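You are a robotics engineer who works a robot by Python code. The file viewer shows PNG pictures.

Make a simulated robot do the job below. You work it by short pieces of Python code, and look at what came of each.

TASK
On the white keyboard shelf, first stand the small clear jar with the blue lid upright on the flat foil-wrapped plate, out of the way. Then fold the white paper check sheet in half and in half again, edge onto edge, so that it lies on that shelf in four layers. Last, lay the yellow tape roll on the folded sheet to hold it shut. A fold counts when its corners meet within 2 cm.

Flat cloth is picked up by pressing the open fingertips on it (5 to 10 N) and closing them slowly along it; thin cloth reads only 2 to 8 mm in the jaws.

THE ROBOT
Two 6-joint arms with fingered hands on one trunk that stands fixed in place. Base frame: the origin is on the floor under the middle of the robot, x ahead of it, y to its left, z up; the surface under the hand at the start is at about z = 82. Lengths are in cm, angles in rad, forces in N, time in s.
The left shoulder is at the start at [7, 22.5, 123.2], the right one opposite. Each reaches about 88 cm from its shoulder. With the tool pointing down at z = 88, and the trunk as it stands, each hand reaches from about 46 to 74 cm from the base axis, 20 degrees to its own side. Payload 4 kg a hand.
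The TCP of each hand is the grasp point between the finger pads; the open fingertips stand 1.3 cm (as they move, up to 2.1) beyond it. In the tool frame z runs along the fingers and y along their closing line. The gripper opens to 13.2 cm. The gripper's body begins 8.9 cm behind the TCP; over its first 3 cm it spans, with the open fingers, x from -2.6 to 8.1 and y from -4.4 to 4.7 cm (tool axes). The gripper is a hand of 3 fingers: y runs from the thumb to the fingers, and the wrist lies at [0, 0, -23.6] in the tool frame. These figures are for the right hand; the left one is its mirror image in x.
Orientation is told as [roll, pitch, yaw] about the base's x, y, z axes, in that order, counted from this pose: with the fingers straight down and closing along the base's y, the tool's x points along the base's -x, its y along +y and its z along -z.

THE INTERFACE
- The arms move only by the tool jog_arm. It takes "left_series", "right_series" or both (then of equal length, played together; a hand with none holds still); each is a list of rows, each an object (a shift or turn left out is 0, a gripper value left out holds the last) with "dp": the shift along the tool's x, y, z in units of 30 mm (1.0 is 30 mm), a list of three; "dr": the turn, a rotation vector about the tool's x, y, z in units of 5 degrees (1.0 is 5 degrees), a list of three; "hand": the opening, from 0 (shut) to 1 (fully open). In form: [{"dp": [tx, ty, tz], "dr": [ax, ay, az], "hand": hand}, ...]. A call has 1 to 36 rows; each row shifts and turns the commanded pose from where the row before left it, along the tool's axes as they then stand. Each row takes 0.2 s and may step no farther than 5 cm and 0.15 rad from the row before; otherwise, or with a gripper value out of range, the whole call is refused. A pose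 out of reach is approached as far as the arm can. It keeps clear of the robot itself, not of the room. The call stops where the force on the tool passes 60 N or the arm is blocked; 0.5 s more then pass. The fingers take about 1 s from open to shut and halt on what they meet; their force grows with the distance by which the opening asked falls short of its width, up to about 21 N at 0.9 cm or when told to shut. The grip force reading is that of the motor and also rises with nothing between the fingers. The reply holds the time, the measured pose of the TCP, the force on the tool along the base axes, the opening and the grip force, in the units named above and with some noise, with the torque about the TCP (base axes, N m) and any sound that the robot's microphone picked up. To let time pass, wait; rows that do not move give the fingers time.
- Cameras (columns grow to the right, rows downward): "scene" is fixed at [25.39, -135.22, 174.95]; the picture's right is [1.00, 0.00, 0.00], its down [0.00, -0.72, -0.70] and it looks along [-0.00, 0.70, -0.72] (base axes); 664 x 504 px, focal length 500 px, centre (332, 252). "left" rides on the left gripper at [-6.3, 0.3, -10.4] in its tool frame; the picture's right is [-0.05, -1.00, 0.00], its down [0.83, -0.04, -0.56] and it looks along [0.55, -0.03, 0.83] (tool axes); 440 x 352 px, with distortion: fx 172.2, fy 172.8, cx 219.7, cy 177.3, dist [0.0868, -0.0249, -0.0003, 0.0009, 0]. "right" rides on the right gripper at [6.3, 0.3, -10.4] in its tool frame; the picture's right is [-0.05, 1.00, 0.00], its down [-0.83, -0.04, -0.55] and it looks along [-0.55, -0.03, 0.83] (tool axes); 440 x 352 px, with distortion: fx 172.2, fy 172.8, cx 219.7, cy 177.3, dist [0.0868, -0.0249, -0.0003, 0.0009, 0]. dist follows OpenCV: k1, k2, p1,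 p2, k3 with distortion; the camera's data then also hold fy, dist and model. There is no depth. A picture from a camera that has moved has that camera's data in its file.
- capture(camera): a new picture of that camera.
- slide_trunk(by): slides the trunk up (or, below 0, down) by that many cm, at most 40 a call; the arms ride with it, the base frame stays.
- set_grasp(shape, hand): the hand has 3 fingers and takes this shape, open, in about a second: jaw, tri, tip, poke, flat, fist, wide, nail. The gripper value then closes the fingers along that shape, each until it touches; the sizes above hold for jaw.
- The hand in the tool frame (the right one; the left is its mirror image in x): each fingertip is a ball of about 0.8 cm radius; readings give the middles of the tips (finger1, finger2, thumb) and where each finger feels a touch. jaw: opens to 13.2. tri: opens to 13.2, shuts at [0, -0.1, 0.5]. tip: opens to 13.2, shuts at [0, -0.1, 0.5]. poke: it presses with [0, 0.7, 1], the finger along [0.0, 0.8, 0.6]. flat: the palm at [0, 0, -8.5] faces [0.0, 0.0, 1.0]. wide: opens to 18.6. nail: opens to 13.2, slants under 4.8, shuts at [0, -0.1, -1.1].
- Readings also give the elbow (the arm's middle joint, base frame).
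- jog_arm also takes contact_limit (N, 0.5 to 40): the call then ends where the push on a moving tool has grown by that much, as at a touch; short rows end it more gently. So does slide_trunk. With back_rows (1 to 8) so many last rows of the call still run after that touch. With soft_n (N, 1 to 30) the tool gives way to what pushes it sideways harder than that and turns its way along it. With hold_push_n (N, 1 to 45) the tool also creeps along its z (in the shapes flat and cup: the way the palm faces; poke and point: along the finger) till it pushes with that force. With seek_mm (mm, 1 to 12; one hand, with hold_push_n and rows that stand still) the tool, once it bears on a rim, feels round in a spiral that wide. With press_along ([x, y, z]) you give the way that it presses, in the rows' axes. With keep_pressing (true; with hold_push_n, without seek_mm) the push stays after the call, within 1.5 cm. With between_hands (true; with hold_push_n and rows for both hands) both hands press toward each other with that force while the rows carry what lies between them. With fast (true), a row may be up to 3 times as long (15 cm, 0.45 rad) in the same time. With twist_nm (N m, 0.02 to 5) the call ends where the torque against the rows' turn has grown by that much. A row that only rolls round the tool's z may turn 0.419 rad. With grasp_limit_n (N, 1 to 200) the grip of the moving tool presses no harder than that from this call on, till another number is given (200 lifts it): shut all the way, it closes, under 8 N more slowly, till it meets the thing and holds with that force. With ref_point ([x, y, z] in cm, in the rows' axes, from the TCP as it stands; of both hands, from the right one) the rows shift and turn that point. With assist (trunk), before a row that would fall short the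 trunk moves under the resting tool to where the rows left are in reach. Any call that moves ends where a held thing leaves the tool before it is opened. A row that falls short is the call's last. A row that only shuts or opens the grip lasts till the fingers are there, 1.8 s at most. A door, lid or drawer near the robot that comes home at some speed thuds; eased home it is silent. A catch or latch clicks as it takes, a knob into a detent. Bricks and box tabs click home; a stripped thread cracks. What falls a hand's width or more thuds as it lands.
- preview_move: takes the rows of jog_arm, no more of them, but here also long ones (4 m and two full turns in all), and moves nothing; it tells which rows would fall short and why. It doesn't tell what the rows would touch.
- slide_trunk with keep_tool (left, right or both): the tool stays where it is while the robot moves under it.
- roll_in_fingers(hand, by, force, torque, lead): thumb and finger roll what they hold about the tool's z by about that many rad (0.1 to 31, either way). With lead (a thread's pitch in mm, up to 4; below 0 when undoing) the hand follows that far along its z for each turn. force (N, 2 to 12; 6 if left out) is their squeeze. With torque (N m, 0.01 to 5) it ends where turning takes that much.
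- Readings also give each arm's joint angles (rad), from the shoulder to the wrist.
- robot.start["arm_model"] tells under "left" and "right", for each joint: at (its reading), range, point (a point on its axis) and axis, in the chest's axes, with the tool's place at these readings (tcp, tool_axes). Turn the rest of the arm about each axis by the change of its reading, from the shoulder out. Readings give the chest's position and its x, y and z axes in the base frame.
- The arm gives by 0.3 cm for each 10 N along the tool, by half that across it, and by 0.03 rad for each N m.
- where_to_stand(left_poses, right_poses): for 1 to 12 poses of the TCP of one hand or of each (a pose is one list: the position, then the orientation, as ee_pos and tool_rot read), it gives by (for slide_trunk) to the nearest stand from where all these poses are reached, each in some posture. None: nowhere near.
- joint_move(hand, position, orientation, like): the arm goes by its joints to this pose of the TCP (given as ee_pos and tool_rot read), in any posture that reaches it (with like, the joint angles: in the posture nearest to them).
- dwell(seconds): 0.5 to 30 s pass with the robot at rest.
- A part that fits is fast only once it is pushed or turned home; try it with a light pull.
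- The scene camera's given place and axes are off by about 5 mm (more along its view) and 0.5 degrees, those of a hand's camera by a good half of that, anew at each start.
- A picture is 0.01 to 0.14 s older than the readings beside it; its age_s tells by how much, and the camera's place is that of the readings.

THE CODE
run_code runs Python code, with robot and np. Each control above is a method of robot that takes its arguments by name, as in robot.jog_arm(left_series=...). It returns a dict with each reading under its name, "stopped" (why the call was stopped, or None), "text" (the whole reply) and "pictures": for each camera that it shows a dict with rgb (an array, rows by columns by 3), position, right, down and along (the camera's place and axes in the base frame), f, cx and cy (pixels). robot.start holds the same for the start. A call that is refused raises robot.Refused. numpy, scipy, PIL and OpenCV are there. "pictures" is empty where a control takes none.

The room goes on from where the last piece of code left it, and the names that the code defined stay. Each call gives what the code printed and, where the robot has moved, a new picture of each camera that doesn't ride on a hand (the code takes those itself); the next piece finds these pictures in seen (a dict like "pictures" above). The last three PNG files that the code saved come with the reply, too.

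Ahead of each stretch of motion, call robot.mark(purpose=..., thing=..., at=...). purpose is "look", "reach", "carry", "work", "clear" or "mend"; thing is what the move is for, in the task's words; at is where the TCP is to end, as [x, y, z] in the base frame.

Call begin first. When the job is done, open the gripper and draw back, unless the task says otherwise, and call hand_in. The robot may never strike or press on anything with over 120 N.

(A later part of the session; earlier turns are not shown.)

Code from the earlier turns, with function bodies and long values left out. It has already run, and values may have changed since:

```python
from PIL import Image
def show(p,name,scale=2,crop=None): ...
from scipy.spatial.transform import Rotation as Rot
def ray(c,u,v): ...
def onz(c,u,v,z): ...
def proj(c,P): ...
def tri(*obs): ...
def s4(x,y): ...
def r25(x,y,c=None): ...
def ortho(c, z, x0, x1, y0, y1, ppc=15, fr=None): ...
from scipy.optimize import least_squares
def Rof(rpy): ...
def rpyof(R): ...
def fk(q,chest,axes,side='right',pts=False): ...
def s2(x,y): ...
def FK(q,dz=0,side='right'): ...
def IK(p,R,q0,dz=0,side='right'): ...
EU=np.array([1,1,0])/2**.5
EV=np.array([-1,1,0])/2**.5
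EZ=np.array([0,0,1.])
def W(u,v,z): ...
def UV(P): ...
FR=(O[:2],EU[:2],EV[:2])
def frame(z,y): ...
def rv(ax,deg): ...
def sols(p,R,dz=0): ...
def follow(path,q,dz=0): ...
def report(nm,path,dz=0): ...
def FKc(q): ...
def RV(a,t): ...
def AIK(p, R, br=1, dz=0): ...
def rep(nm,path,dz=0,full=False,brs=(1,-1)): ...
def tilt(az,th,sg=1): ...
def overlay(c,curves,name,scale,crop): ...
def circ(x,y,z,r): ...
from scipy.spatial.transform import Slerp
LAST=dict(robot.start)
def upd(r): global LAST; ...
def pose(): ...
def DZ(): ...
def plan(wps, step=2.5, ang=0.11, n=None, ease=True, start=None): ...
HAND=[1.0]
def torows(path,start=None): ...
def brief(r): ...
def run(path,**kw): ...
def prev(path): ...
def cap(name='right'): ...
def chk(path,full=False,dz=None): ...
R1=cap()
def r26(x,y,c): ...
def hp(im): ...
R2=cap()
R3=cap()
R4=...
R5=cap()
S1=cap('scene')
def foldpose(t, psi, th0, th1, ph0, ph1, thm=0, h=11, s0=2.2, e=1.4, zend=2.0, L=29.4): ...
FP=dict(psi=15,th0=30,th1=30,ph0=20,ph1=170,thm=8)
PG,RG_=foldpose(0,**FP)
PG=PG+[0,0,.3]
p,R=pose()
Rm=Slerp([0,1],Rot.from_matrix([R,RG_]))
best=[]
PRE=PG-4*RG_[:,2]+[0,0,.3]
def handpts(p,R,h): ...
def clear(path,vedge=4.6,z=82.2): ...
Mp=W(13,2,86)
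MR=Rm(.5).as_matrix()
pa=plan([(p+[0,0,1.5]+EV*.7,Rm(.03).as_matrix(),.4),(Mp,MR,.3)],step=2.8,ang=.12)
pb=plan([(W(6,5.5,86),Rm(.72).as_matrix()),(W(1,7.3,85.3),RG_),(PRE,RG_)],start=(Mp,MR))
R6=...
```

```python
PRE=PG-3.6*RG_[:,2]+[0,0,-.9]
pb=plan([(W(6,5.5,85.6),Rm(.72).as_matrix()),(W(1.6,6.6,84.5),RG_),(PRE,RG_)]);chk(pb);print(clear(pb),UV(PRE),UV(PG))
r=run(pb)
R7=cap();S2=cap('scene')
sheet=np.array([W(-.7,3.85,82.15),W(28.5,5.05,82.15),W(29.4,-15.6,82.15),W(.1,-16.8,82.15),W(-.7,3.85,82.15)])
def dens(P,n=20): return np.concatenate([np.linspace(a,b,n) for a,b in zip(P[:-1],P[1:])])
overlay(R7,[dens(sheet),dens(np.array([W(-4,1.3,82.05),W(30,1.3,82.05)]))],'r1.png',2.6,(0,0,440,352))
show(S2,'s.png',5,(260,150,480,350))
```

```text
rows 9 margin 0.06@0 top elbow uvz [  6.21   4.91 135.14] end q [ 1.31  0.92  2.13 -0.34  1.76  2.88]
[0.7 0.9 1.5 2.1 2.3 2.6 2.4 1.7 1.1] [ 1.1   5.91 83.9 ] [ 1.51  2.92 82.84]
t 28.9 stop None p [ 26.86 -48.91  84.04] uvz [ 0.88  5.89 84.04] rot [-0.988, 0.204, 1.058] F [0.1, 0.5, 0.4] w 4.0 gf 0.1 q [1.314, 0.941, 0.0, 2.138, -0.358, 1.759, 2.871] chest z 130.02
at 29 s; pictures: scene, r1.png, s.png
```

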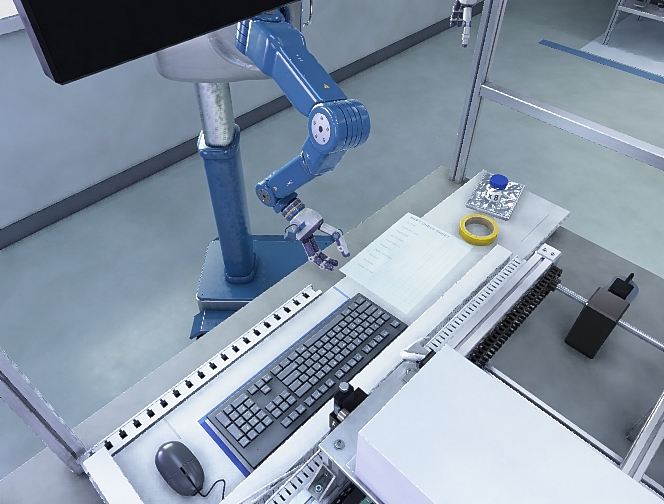

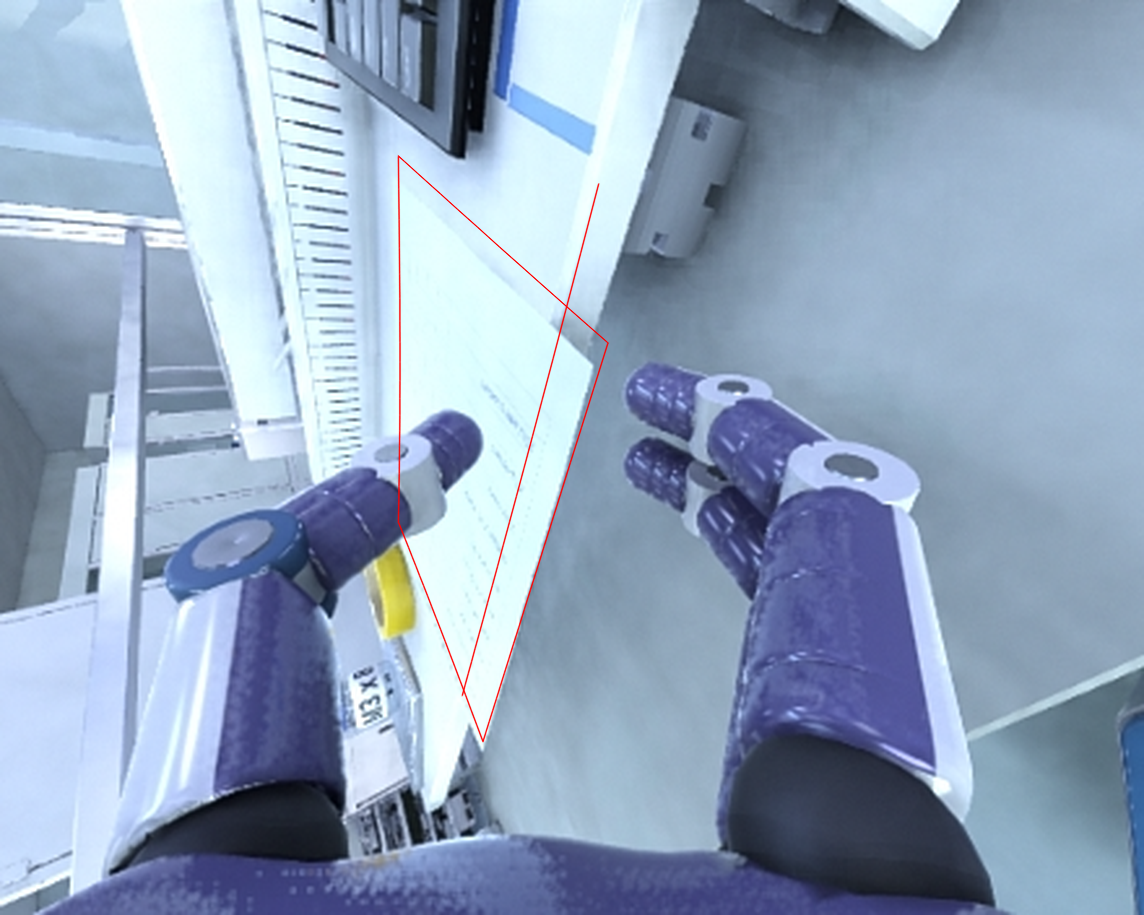

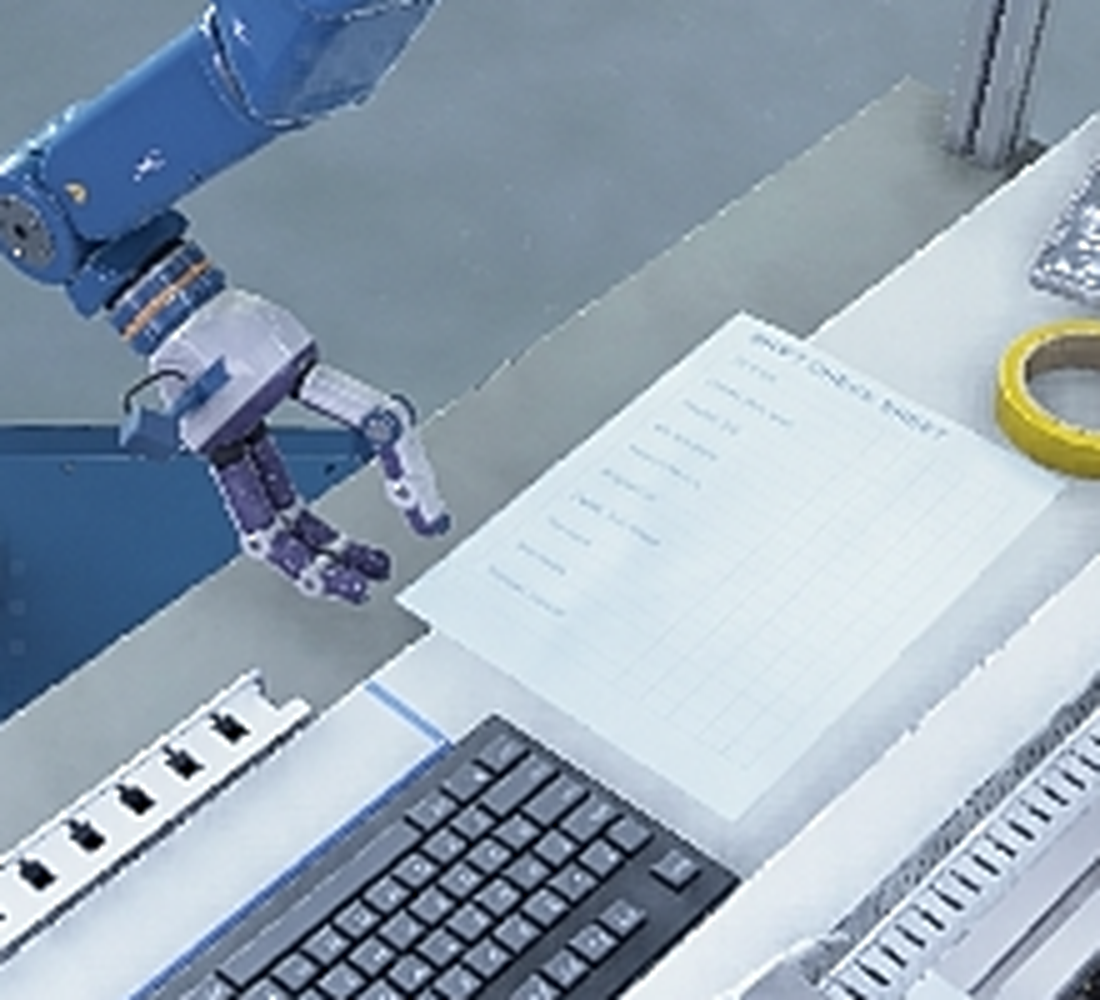

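```python
def s5(x,y,c,x0=260,y0=150,k=5): return (c,x0+(x+.5)/k-.5,y0+(y+.5)/k-.5)
P,e=tri(s5(395,600,S2),r26(592,365,R7));print('A',UV(P),e, UV(onz(*s5(395,600,S2),82.15)),UV(onz(*r26(592,365,R7),82.15)))
P,e=tri(s5(735,822,S2),r26(398,185,R7));print('D',UV(P),e, UV(onz(*s5(735,822,S2),82.15)),UV(onz(*r26(398,185,R7),82.15)))
P,e=tri(s5(742,311,S2),r26(484,745,R7));print('B',UV(P),e, UV(onz(*s5(742,311,S2),82.15)))
P,e=tri(s5(368,686,S2),r26(595,128,R7));print('blue',UV(P),e)
def enh(im,lo=170,hi=255): return np.clip((im.astype(np.float32)-lo)*255/(hi-lo),0,255).astype(np.uint8)
Image.fromarray(np.vstack([enh(ortho(c,82.15,-8,35,-20,8,20,FR)) for c in (S1,S2)])).save('o1.png')
show(enh(R7['rgb'],190),'r1.png',5,(130,30,290,310))
print({k:R7[k] for k in ('position','age_s')},UV(R7['position']))
```

```text
A [-0.46  4.16 82.55] [0.33, 0.33] [-0.59  4.28 82.15] [ 0.26  3.52 82.15]
D [  1.11 -16.38  82.08] [0.33, 0.33] [  0.67 -16.51  82.15] [  1.48 -16.78  82.15]
B [28.38  5.49 82.35] [0.23, 0.23] [28.8   5.87 82.15]
blue [-5.32  1.17 82.33] [0.27, 0.27]
{'position': array([ 16.8 , -48.86,  90.69]), 'age_s': 0.034} [-6.19 13.04 90.69]
at 29 s; pictures: o1.png, r1.png
```

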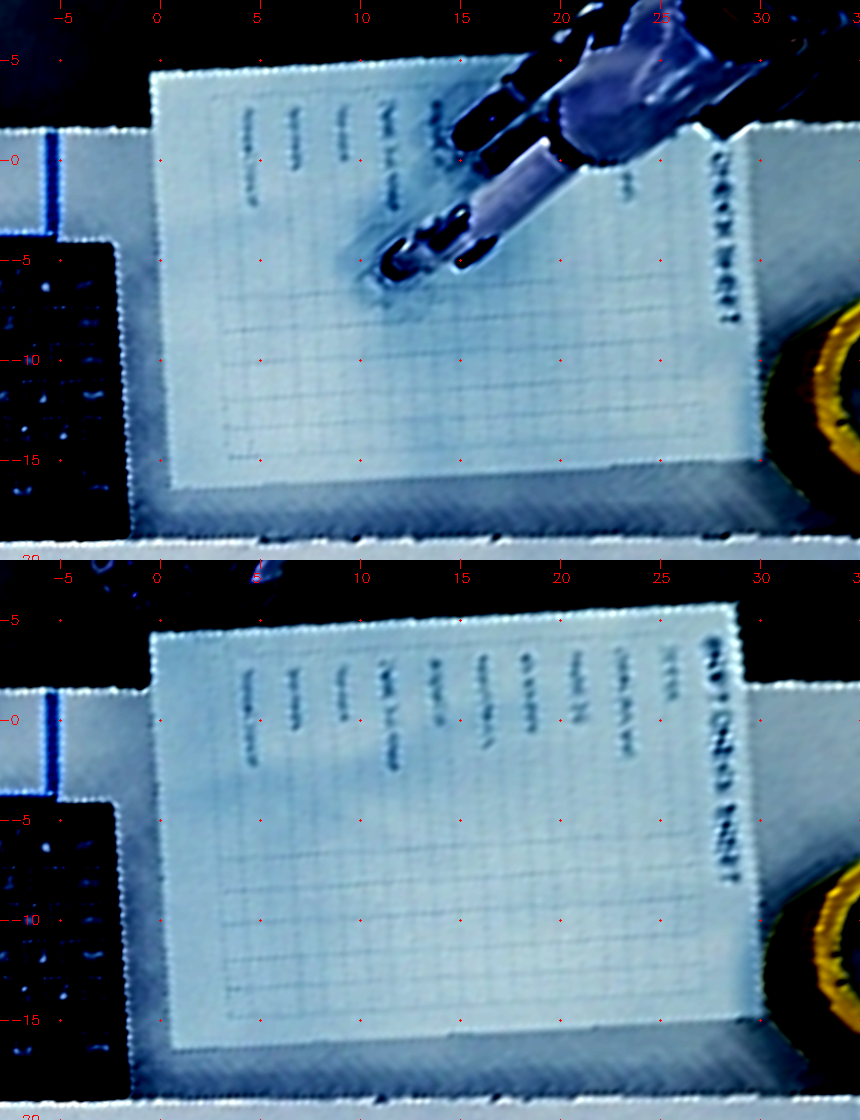

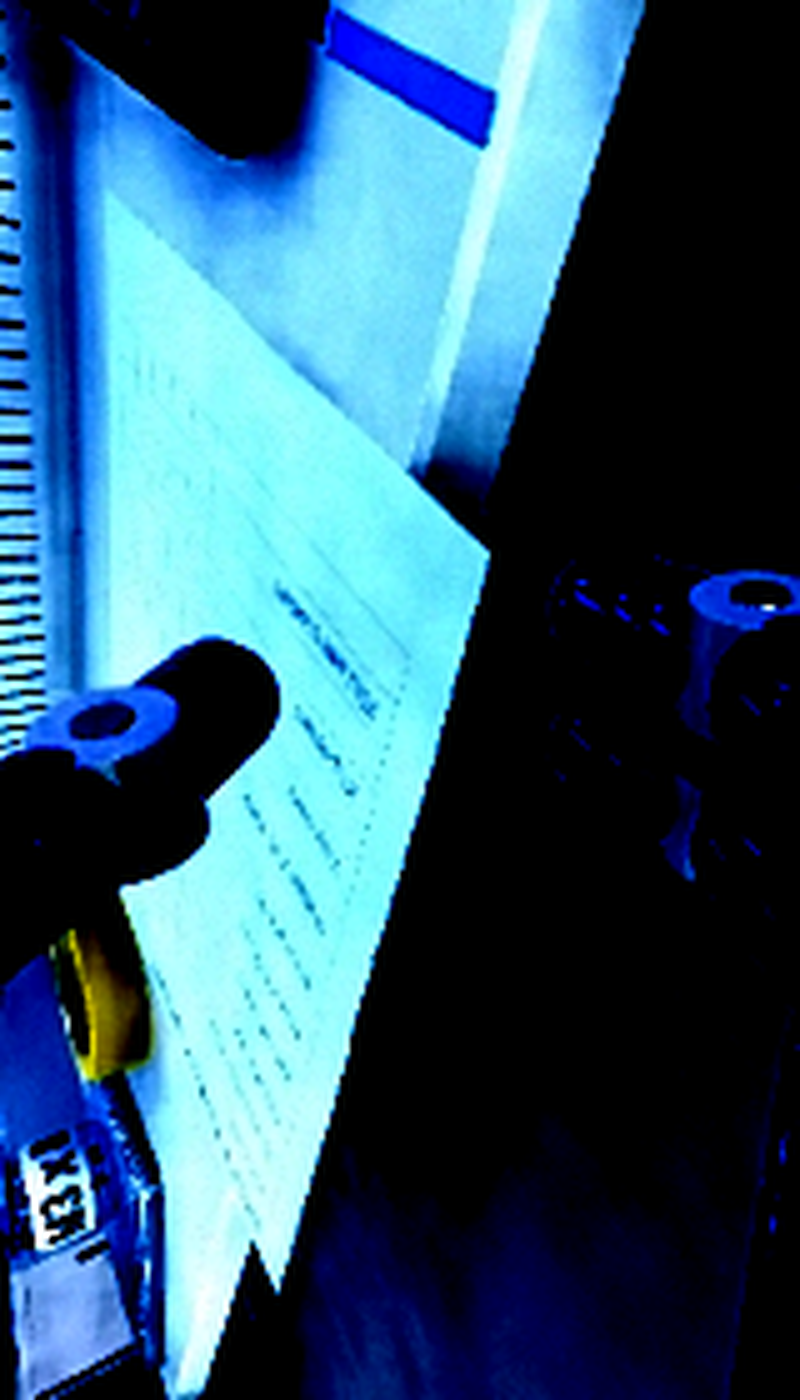

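```python
def corr(c,x):
    d=dict(c);B=np.stack([c['right'],c['down'],c['along']],1)
    u_,_,vt=np.linalg.svd(B);B=u_@vt
    d['position']=np.array(c['position'])+B@x[:3];B=B@Rot.from_rotvec(x[3:]).as_matrix()
    d['right'],d['down'],d['along']=B.T;return d
p7,R7r=pose();tips7=np.array([p7+R7r@np.array(t) for t in LAST['right_fingertips']])
print(LAST['right_fingertips'],(proj(R7,tips7)+.5)*2.6-.5,(proj(S2,tips7)-[260,150]+.5)*5-.5)
def ball(c,P,r=.8):
    a=P-c['position'];a/=np.linalg.norm(a);b=np.cross(a,EZ);b/=np.linalg.norm(b);d=np.cross(a,b);t=np.linspace(0,6.3,40)
    return P+r*(np.outer(np.cos(t),b)+np.outer(np.sin(t),d))
overlay(R7,[ball(R7,t) for t in tips7],'r1.png',8,(150,120,290,210))
overlay(S2,[ball(S2,t) for t in tips7],'s.png',14,(310,235,370,290))
```

```text
[[1.17, 2.82, 0.51], [-1.29, 2.8, 0.44], [0.04, -2.93, 0.35]] [[681.02 383.11]
 [673.47 463.27]
 [468.61 434.05]] [[357.05 587.45]
 [379.53 562.62]
 [431.37 519.94]]
at 29 s; pictures: r1.png, s.png
```

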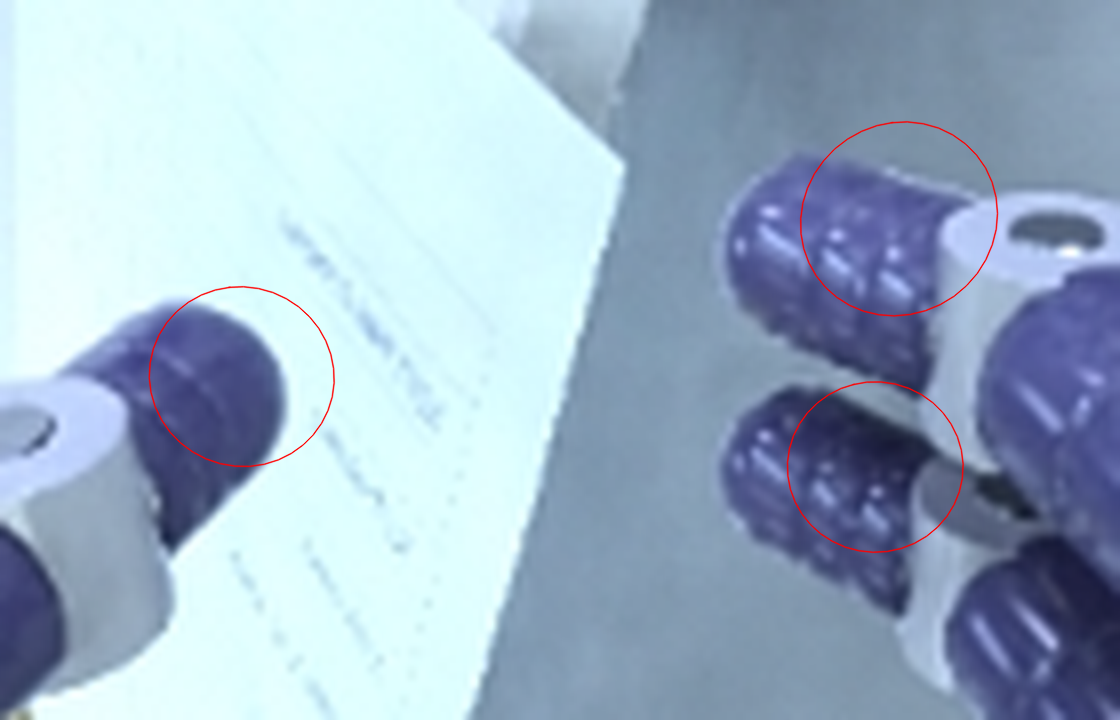

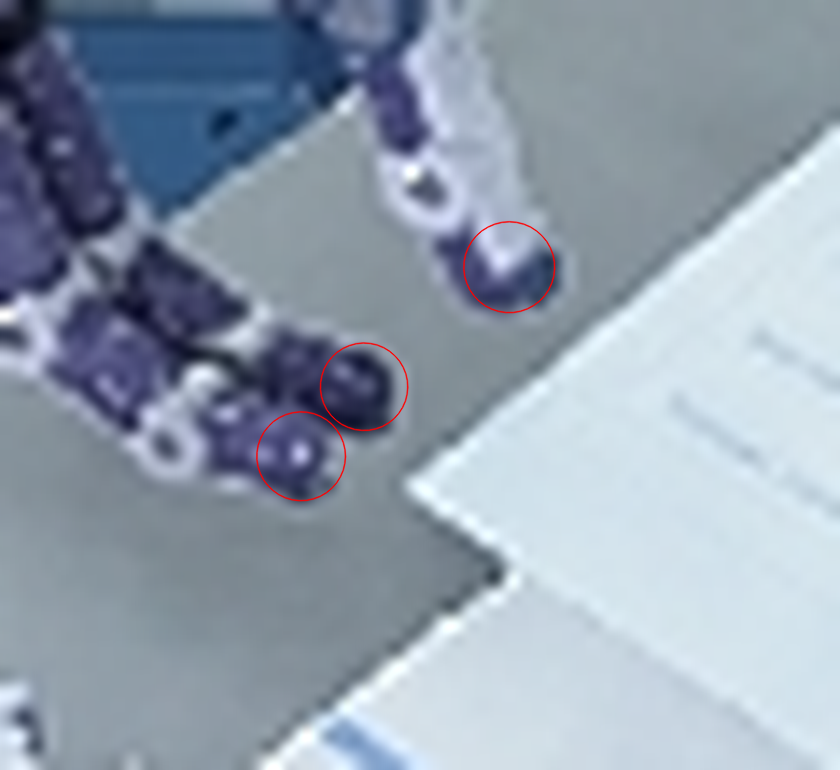

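```python
def px(c,x,y,k,x0=0,y0=0): return (c,x0+(x+.5)/k-.5,y0+(y+.5)/k-.5)
b5=proj(R5,W(28.5,5.0,82.15))[0]
OBS={'A0':([s4(128,547),r25(357,52)],82.15),
'C0':([r25(545,612),r26(580,482,R1),r25(516,694,R4)],82.15),
'B0':([s4(421,320),r26(837,206,R1),px(R2,750,192,2)],82.15),
'A1':([s5(395,600,S2),px(R7,624,163,8,150,120)],82.15),
'D1':([s5(735,822,S2),r26(398,185,R7),px(R6,108,68,2)],82.15),
'B1':([s5(742,311,S2),r26(484,745,R7),(R5,*b5)],82.15),
'kb':([s4(157,612),r25(218,100)],None),
'blue':([s5(368,686,S2),r26(595,128,R7)],82.05),
'lid':([r25(604,534),r26(574,412,R1),s4(462,350)],None),
'p1':([s4(583,262),r25(273,125,R3)],None),'p2':([s4(665,132),r25(997,10,R3)],None),'p3':([s4(820,178),r25(800,392,R3)],None),
'duct':([s4(712,418),r25(543,677),r26(582,548,R1)],None)}
FIX=[(tips7[2],px(R7,196,385,8,150,120)),(tips7[0],px(R7,818,248,8,150,120)),(tips7[1],px(R7,806,465,8,150,120)),
(tips7[2],px(S2,510,268,14,310,235)),(tips7[0],px(S2,292,456,14,310,235)),(tips7[1],px(S2,355,387,14,310,235))]
names=list(OBS)
def resid(x):
    o=[]
    cc=lambda c: corr(c,x[:6] if 'dist' in c else x[6:12])
    for i,n in enumerate(names):
        P=x[12+3*i:15+3*i]
        for c,u,v in OBS[n][0]: o+=list((proj(cc(c),P)[0]-[u,v])/(1. if 'dist' in c else .7))
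        if OBS[n][1]: o.append((P[2]-OBS[n][1])/.15)
    for P,(c,u,v) in FIX: o+=list((proj(cc(c),P)[0]-[u,v])/(1.5 if 'dist' in c else .7))
    o+=list(x[:3]/.35)+list(x[3:6]/.007)+list(x[6:9]/.6)+list(x[9:12]/.009)
    return np.array(o)
x0=np.r_[np.zeros(12),np.concatenate([tri(*OBS[n][0])[0] for n in names])]
s=least_squares(resid,x0,loss='soft_l1');XH,XS=s.x[:6],s.x[6:12]
print(XH[:3],np.degrees(XH[3:]),XS[:3],np.degrees(XS[3:]),np.sqrt((s.fun**2).mean()));print(s.fun.round(1))
for i,n in enumerate(names): print(n,UV(s.x[12+3*i:15+3*i]))
def cc(c): return corr(c,XH if 'dist' in c else XS)
_cap=cap
def cap(name='right'): return cc(robot.capture(camera=name)['pictures'][name])
Image.fromarray(np.vstack([ortho(cc(c),82.15,-8,42,-22,8,18,FR) for c in (S2,R5)])).save('o1.png')
```

```text
[ 0.59 -0.13 -0.39] [-0.26 -0.31 -0.08] [-0.19 -0.   -0.06] [0.02 0.14 0.14] 0.6195829554714535
[-0.2  0.1  0.   0.1  0.1 -0.1  0.5 -0.8 -0.3  0.5  0.2 -0.2 -0.3 -0.3 -0.  -2.  -0.   1.2 -0.4  0.3 -0.4  0.2 -0.1  0.1 -0.1 -0.4 -1.3 -3.5  0.9
  0.2 -0.1  0.6  0.2 -1.6  0.9 -0.2 -0.5 -0.2 -0.2 -0.  -0.   0.1 -0.4  0.3 -0.1  0.1  0.   0.5  0.4 -0.4 -0.3  0.2  0.   0.3  0.  -0.  -0.1 -0.2
  0.1  0.   0.1  0.2 -0.2 -0.1 -0.1 -0.   0.2  0.2 -0.1 -0.1  0.2  0.   0.1  0.6 -1.   0.4  0.7 -0.7  0.   0.3  0.2  0.3  0.1  1.7 -0.4 -1.1 -0.7
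 -0.8 -0.2 -0.3 -0.  -0.1  0.   0.3  0.3]
A0 [ 0.13  0.39 82.16]
C0 [ 29.75 -20.87  82.12]
B0 [29.75  0.5  82.09]
A1 [-0.4   4.25 82.17]
D1 [  0.75 -16.49  82.14]
B1 [28.99  5.63 82.13]
kb [-3.05 -4.92 83.15]
blue [-5.47  1.29 82.05]
lid [22.33 -7.34 89.2 ]
p1 [42.22 -4.34 82.63]
p2 [59.01 -0.11 82.84]
p3 [ 61.61 -11.63  83.45]
duct [ 29.99 -21.06  87.36]
at 29 s; pictures: o1.png
```

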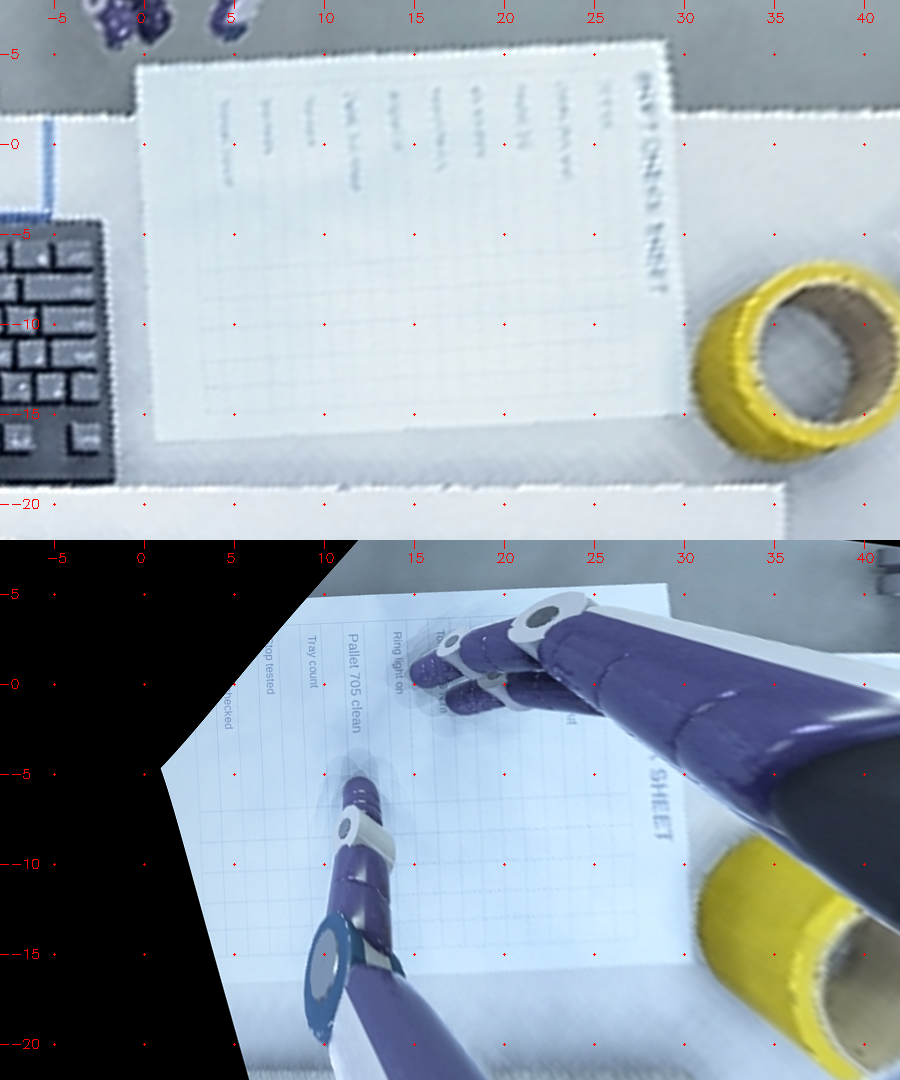

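```python
A_=np.array([-.4,4.25]);B_=np.array([29.05,5.65])
AL=np.degrees(np.arctan2(*(B_-A_)[::-1]));SU=rv(EZ,AL)@EU;SV=rv(EZ,AL)@EV
FP=dict(psi=15,th0=30,th1=30,ph0=20,ph1=170,thm=8,e=1.6,s0=2.2,L=29.6)
PG,RG_=foldpose(0,**FP);PG=PG+[0,0,.2]
print(UV(PG),handpts(PG,RG_,0)[[0,4,8]],handpts(PG,RG_,.3)[[0,4,8]])
robot.mark(purpose='reach',thing='white paper check sheet',at=PG.tolist())
path=plan([(PG,RG_,.25)],step=.9);chk(path)
path+=[(PG,RG_,h) for h in (.15,.07,0,0)]
r=run(path,grasp_limit_n=12);print(r['right_fingertips'],r.get('right_touch'))
R8=cap();S3=cap('scene');show(R8,'r1.png',2.6);show(S3,'s.png',6,(290,170,480,340))
```

```text
[ 1.82  3.13 82.74] [[ 0.49  2.79 82.06  0.8 ]
 [ 2.75  3.44 81.56  0.8 ]
 [ 2.14  2.32 83.14  0.8 ]] [[-0.14  3.75 80.44  0.8 ]
 [ 2.11  4.4  79.94  0.8 ]
 [ 2.77  1.36 84.75  0.8 ]]
rows 5 margin 0.12@4 top elbow uvz [  2.2    5.78 122.35] end q [ 1.35  0.92  2.06 -0.32  1.66  2.88]
t 32.9 stop None p [ 29.53 -50.03  82.76] uvz [ 1.98  3.21 82.76] rot [-0.978, 0.21, 1.064] F [-0.8, 1.7, -0.5] w 0.0 gf 6.2 q [1.358, 0.922, 0.0, 2.07, -0.319, 1.656, 2.876] chest z 130.01
[[1.21, 0.48, 0.7], [-1.24, 0.37, 0.62], [0.04, -0.61, 0.5]] [[1.56, 0.36, 1.55], None, None]
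at 33 s; pictures: scene, r1.png, s.png
```

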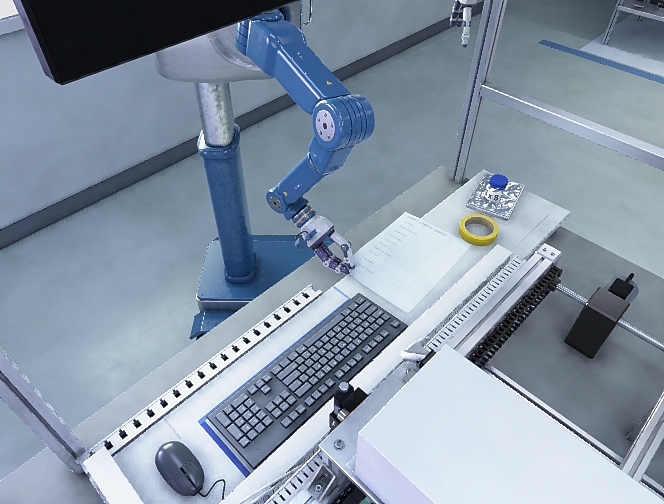

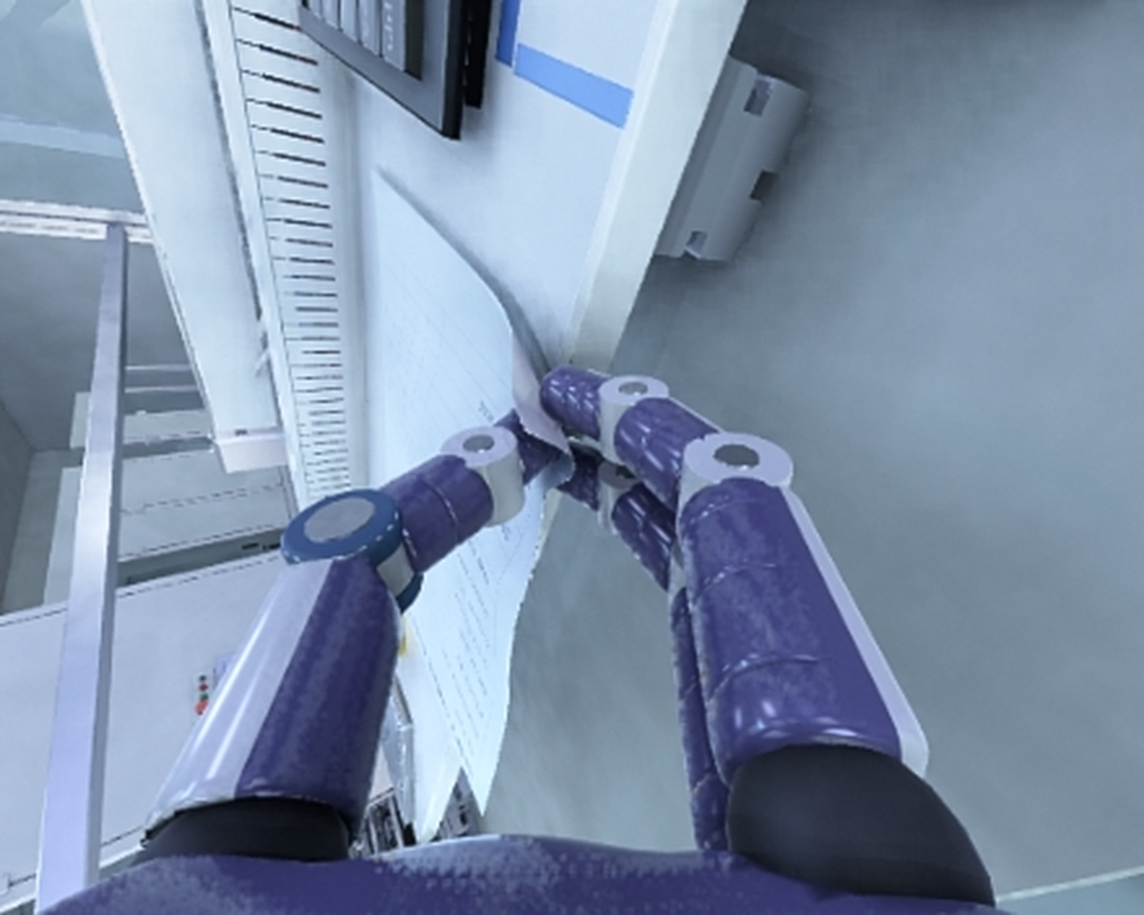

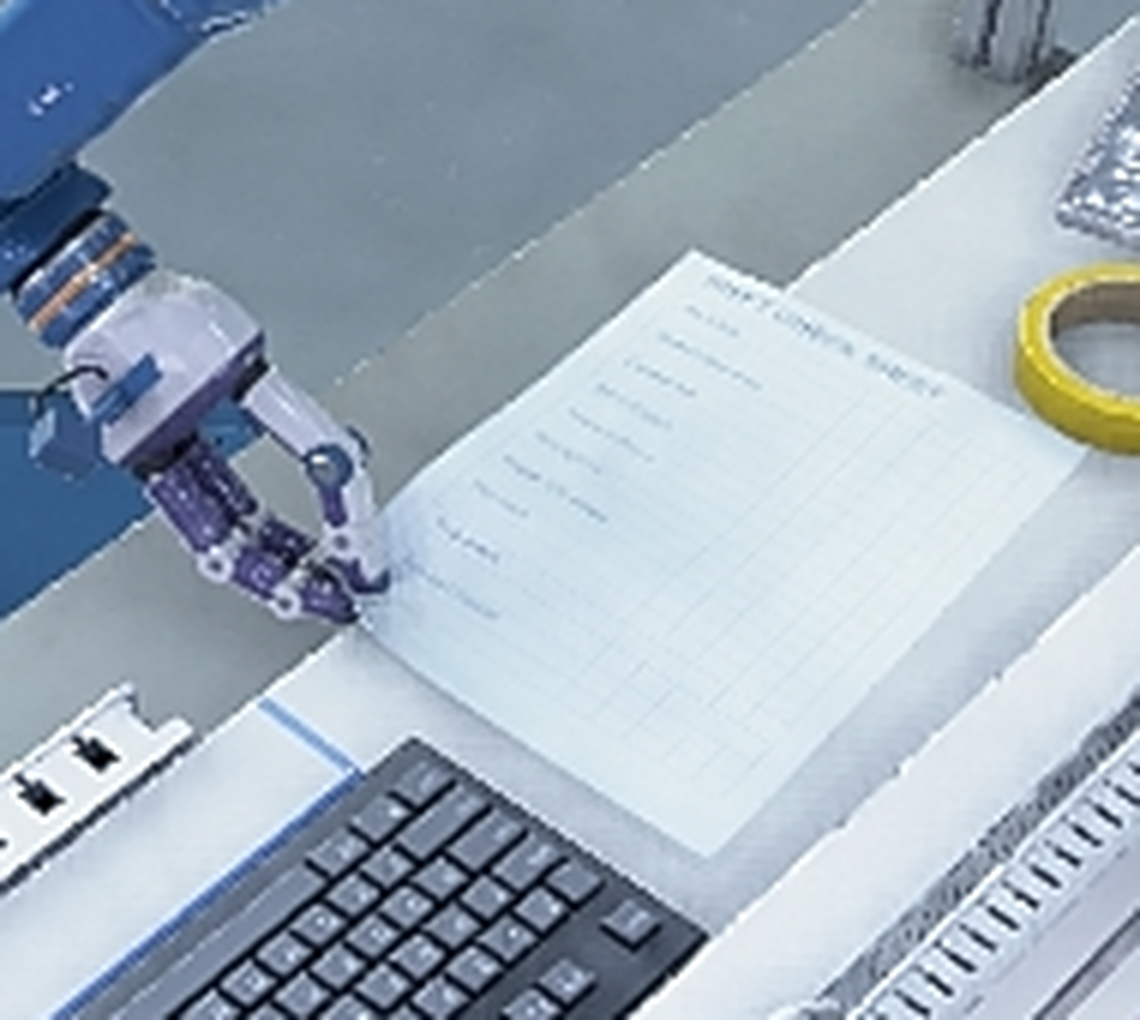

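```python
def fp(s,z,ph,e=1.6,thm=None,psi=15,th=None):
    f=(ph-20)/150
    if th is None: th=30-60*f
    if thm is None: thm=8*np.sin(np.pi*np.clip(f,0,1))
    R=rv(SU,thm)@rv(SV,ph)@rv(SU,th)@rv(EZ,psi)@frame(-SV,-EZ)
    return W(*A_,82.15)+SU*s-SV*e+EZ*z-.45*R[:,2],R
keys=[(2.8,3.2,42),(6,7.5,78),(12,10.5,118),(19,9.8,148),(25,6.2,166),(27.5,2.6,172)]
path=plan([fp(*k) for k in keys],step=1.5,ang=.1);chk(path,True)
```

```text
[[  1.36   0.92   2.07  -0.31   1.66   2.87   0.13   2.27   5.74 122.46]
 [  1.36   0.91   2.08  -0.3    1.66   2.85   0.15   2.33   5.71 122.52]
 [  1.37   0.91   2.08  -0.29   1.67   2.82   0.18   2.44   5.67 122.61]
 [  1.38   0.91   2.09  -0.27   1.68   2.78   0.22   2.65   5.62 122.72]
 [  1.38   0.9    2.11  -0.24   1.7    2.73   0.27   3.01   5.54 122.82]
 [  1.39   0.88   2.12  -0.2    1.72   2.67   0.29   3.56   5.46 122.9 ]
 [  1.4    0.86   2.14  -0.15   1.74   2.6    0.26   4.35   5.37 122.93]
 [  1.4    0.82   2.15  -0.1    1.78   2.54   0.23   5.42   5.29 122.88]
 [  1.42   0.82   2.17  -0.08   1.8    2.44   0.21   5.64   5.23 123.12]
 [  1.43   0.81   2.19  -0.06   1.82   2.34   0.19   5.97   5.17 123.34]
 [  1.44   0.8    2.2   -0.04   1.84   2.25   0.16   6.49   5.11 123.53]
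 [  1.45   0.77   2.22  -0.01   1.87   2.16   0.14   7.18   5.07 123.69]
 [  1.46   0.75   2.23   0.02   1.89   2.07   0.12   8.01   5.06 123.8 ]
 [  1.46   0.72   2.25   0.05   1.91   1.99   0.1    8.95   5.08 123.88]
 [  1.47   0.7    2.26   0.07   1.93   1.91   0.08   9.83   5.12 123.96]
 [  1.49   0.7    2.28   0.07   1.94   1.8    0.07   9.89   5.04 124.41]
 [  1.51   0.69   2.29   0.06   1.94   1.69   0.07  10.01   4.97 124.91]
 [  1.53   0.69   2.31   0.06   1.94   1.58   0.07  10.24   4.91 125.43]
 [  1.55   0.68   2.33   0.07   1.94   1.48   0.07  10.66   4.89 125.94]
 [  1.57   0.66   2.34   0.08   1.94   1.38   0.07  11.33   4.91 126.42]
 [  1.59   0.63   2.36   0.1    1.93   1.29   0.08  12.31   5.   126.86]
 [  1.6    0.59   2.36   0.14   1.92   1.22   0.09  13.63   5.21 127.23]
 [  1.62   0.53   2.37   0.19   1.9    1.15   0.11  15.43   5.59 127.67]
 [  1.64   0.45   2.37   0.27   1.85   1.1    0.14  17.9    6.29 128.33]
 [  1.66   0.36   2.37   0.36   1.79   1.06   0.15  20.64   7.36 129.05]
 [  1.68   0.27   2.36   0.44   1.73   1.01   0.16  23.43   8.77 129.81]
 [  1.71   0.17   2.34   0.53   1.65   0.96   0.17  26.03  10.45 130.58]
 [  1.73   0.08   2.33   0.6    1.57   0.89   0.19  28.32  12.26 131.31]
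 [  1.75  -0.01   2.3    0.68   1.48   0.84   0.21  30.48  14.33 131.92]
 [  1.75  -0.1    2.26   0.76   1.38   0.79   0.26  32.33  16.43 132.19]
 [  1.75  -0.17   2.21   0.84   1.3    0.71   0.23  33.74  18.29 132.14]
 [  1.75  -0.23   2.15   0.91   1.23   0.63   0.17  34.74  19.77 131.85]
 [  1.74  -0.27   2.09   0.98   1.18   0.53   0.14  35.38  20.8  131.44]
 [  1.72  -0.29   2.05   1.02   1.15   0.47   0.12  35.71  21.34 130.94]
 [  1.7   -0.3    2.01   1.05   1.13   0.42   0.1   35.89  21.66 130.38]
 [  1.69  -0.3    1.97   1.08   1.12   0.38   0.1   35.99  21.84 129.85]
 [  1.67  -0.31   1.94   1.1    1.11   0.35   0.09  36.04  21.94 129.4 ]
 [  1.66  -0.31   1.92   1.11   1.11   0.32   0.09  36.06  21.99 129.06]
 [  1.65  -0.31   1.91   1.12   1.1    0.31   0.09  36.06  22.01 128.85]
 [  1.65  -0.31   1.9    1.12   1.1    0.31   0.09  36.06  22.02 128.77]]
rows 40 margin 0.07@17 top elbow uvz [ 32.33  16.43 132.19] end q [ 1.65 -0.31  1.9   1.12  1.1   0.31]
at 33 s; pictures: none, as the robot has not moved
```

```python
robot.mark(purpose='work',thing='white paper check sheet',at=fp(*keys[-1])[0].tolist())
path=plan([fp(*k) for k in keys[:2]],step=1.3,ang=.1)
r=run(path);print(r['right_fingertips'],r.get('right_touch'))
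def look(crop=(310,150,510,340)):
    global RC,SC
    RC=cap();SC=cap('scene');show(RC,'r1.png',2.4);show(SC,'s.png',5.5,crop)
look()
```

```text
t 37.0 stop None p [ 31.86 -47.56  89.74] uvz [ 5.37  3.31 89.74] rot [-0.451, 1.111, 1.846] F [0.1, -0.3, 0.2] w 0.0 gf 5.2 q [1.466, 0.709, 0.0, 2.253, 0.059, 1.929, 1.918] chest z 130.02
[[1.27, 0.4, 0.72], [-1.16, 0.54, 0.7], [0.04, -0.61, 0.5]] None
at 37 s; pictures: scene, r1.png, s.png
```

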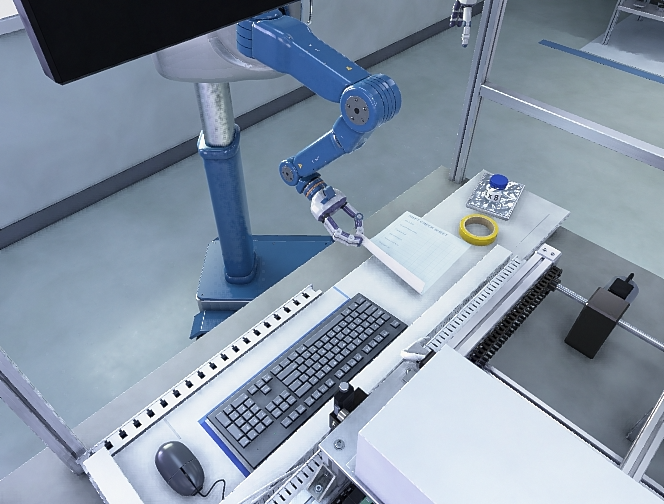

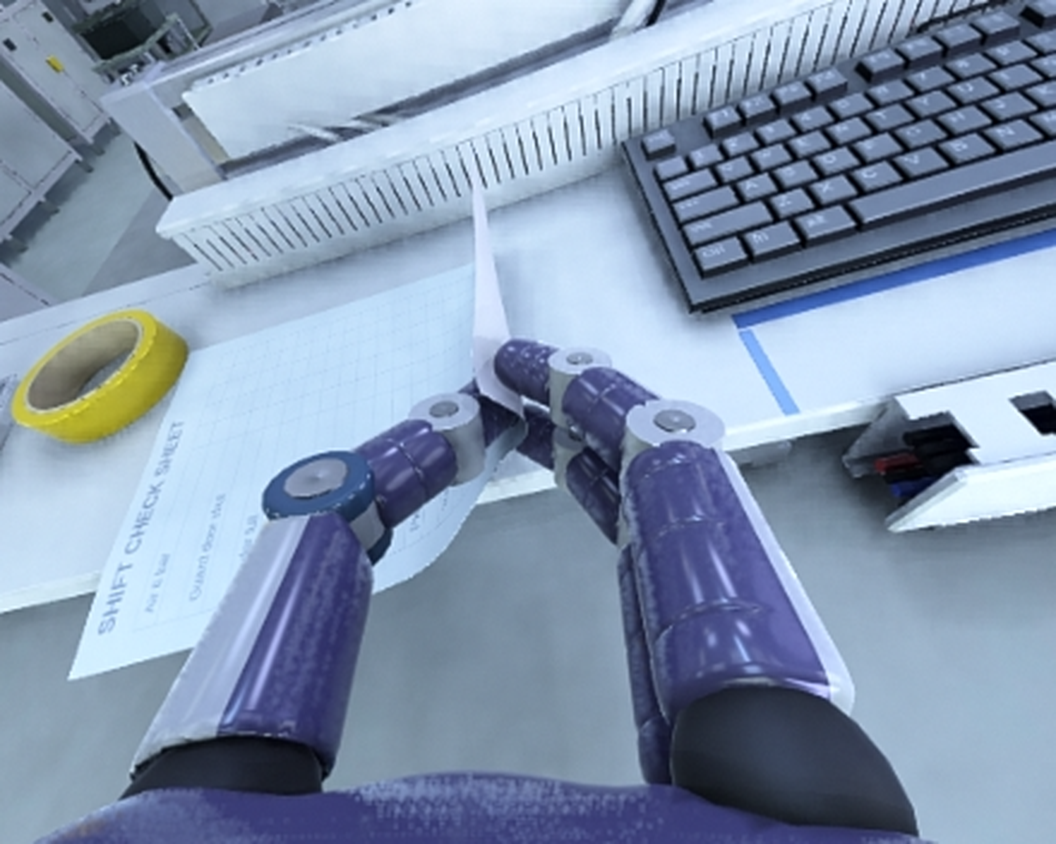

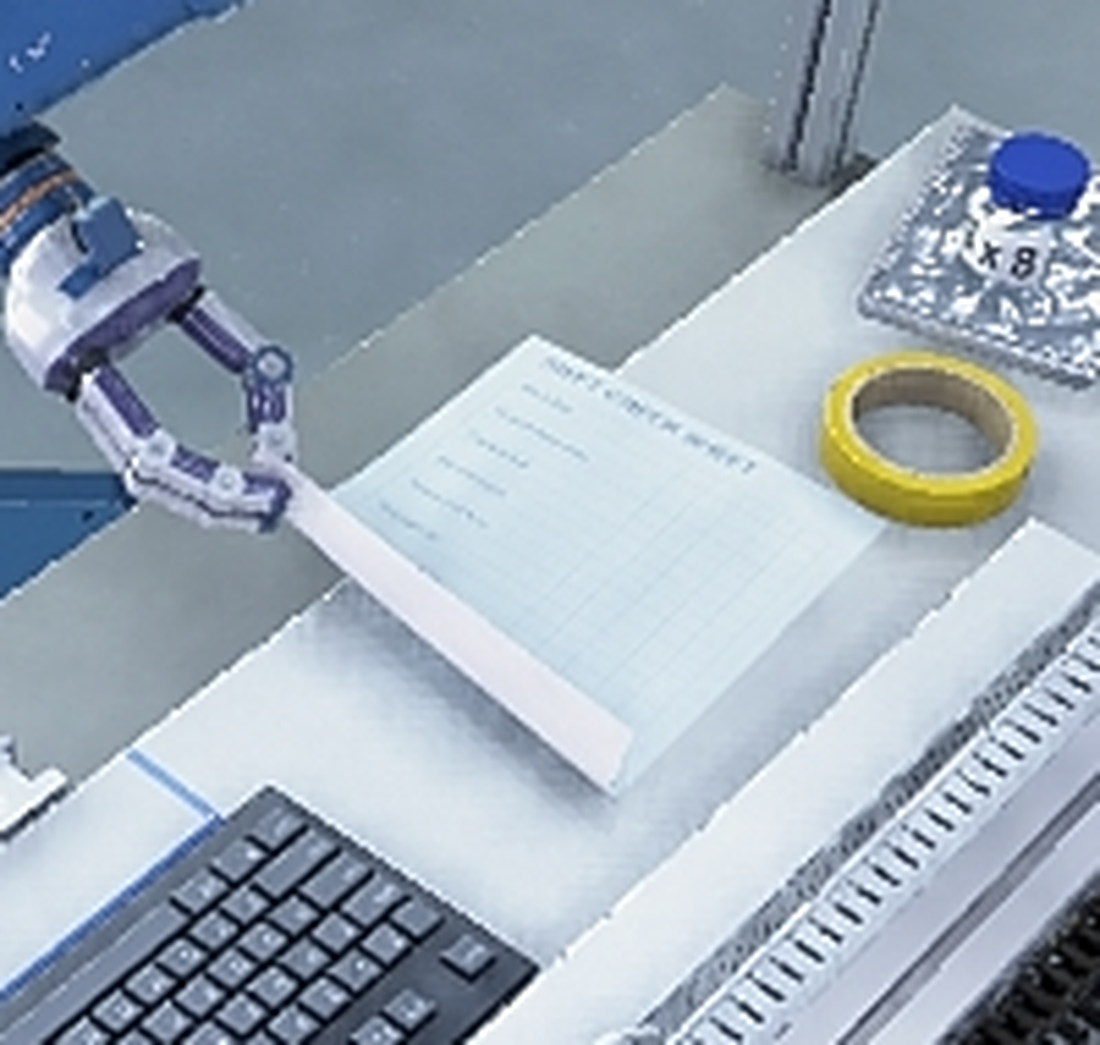

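```python
path=plan([fp(*k) for k in keys[2:4]],step=1.4,ang=.1);chk(path)
r=run(path)
look()
Image.fromarray(ortho(SC,82.15,-2,42,-22,14,20,FR)).save('o1.png')
```

```text
rows 17 margin 0.06@4 top elbow uvz [ 28.73  12.63 131.45] end q [1.73 0.06 2.32 0.62 1.55 0.88]
t 40.7 stop None p [ 41.01 -37.73  92.05] uvz [18.79  3.79 92.05] rot [1.007, 0.423, -2.601] F [-0.9, -0.3, 0.5] w 0.0 gf 4.9 q [1.731, 0.059, 0.0, 2.316, 0.616, 1.55, 0.867] chest z 130.02
at 41 s; pictures: scene, r1.png, s.png, o1.png
```

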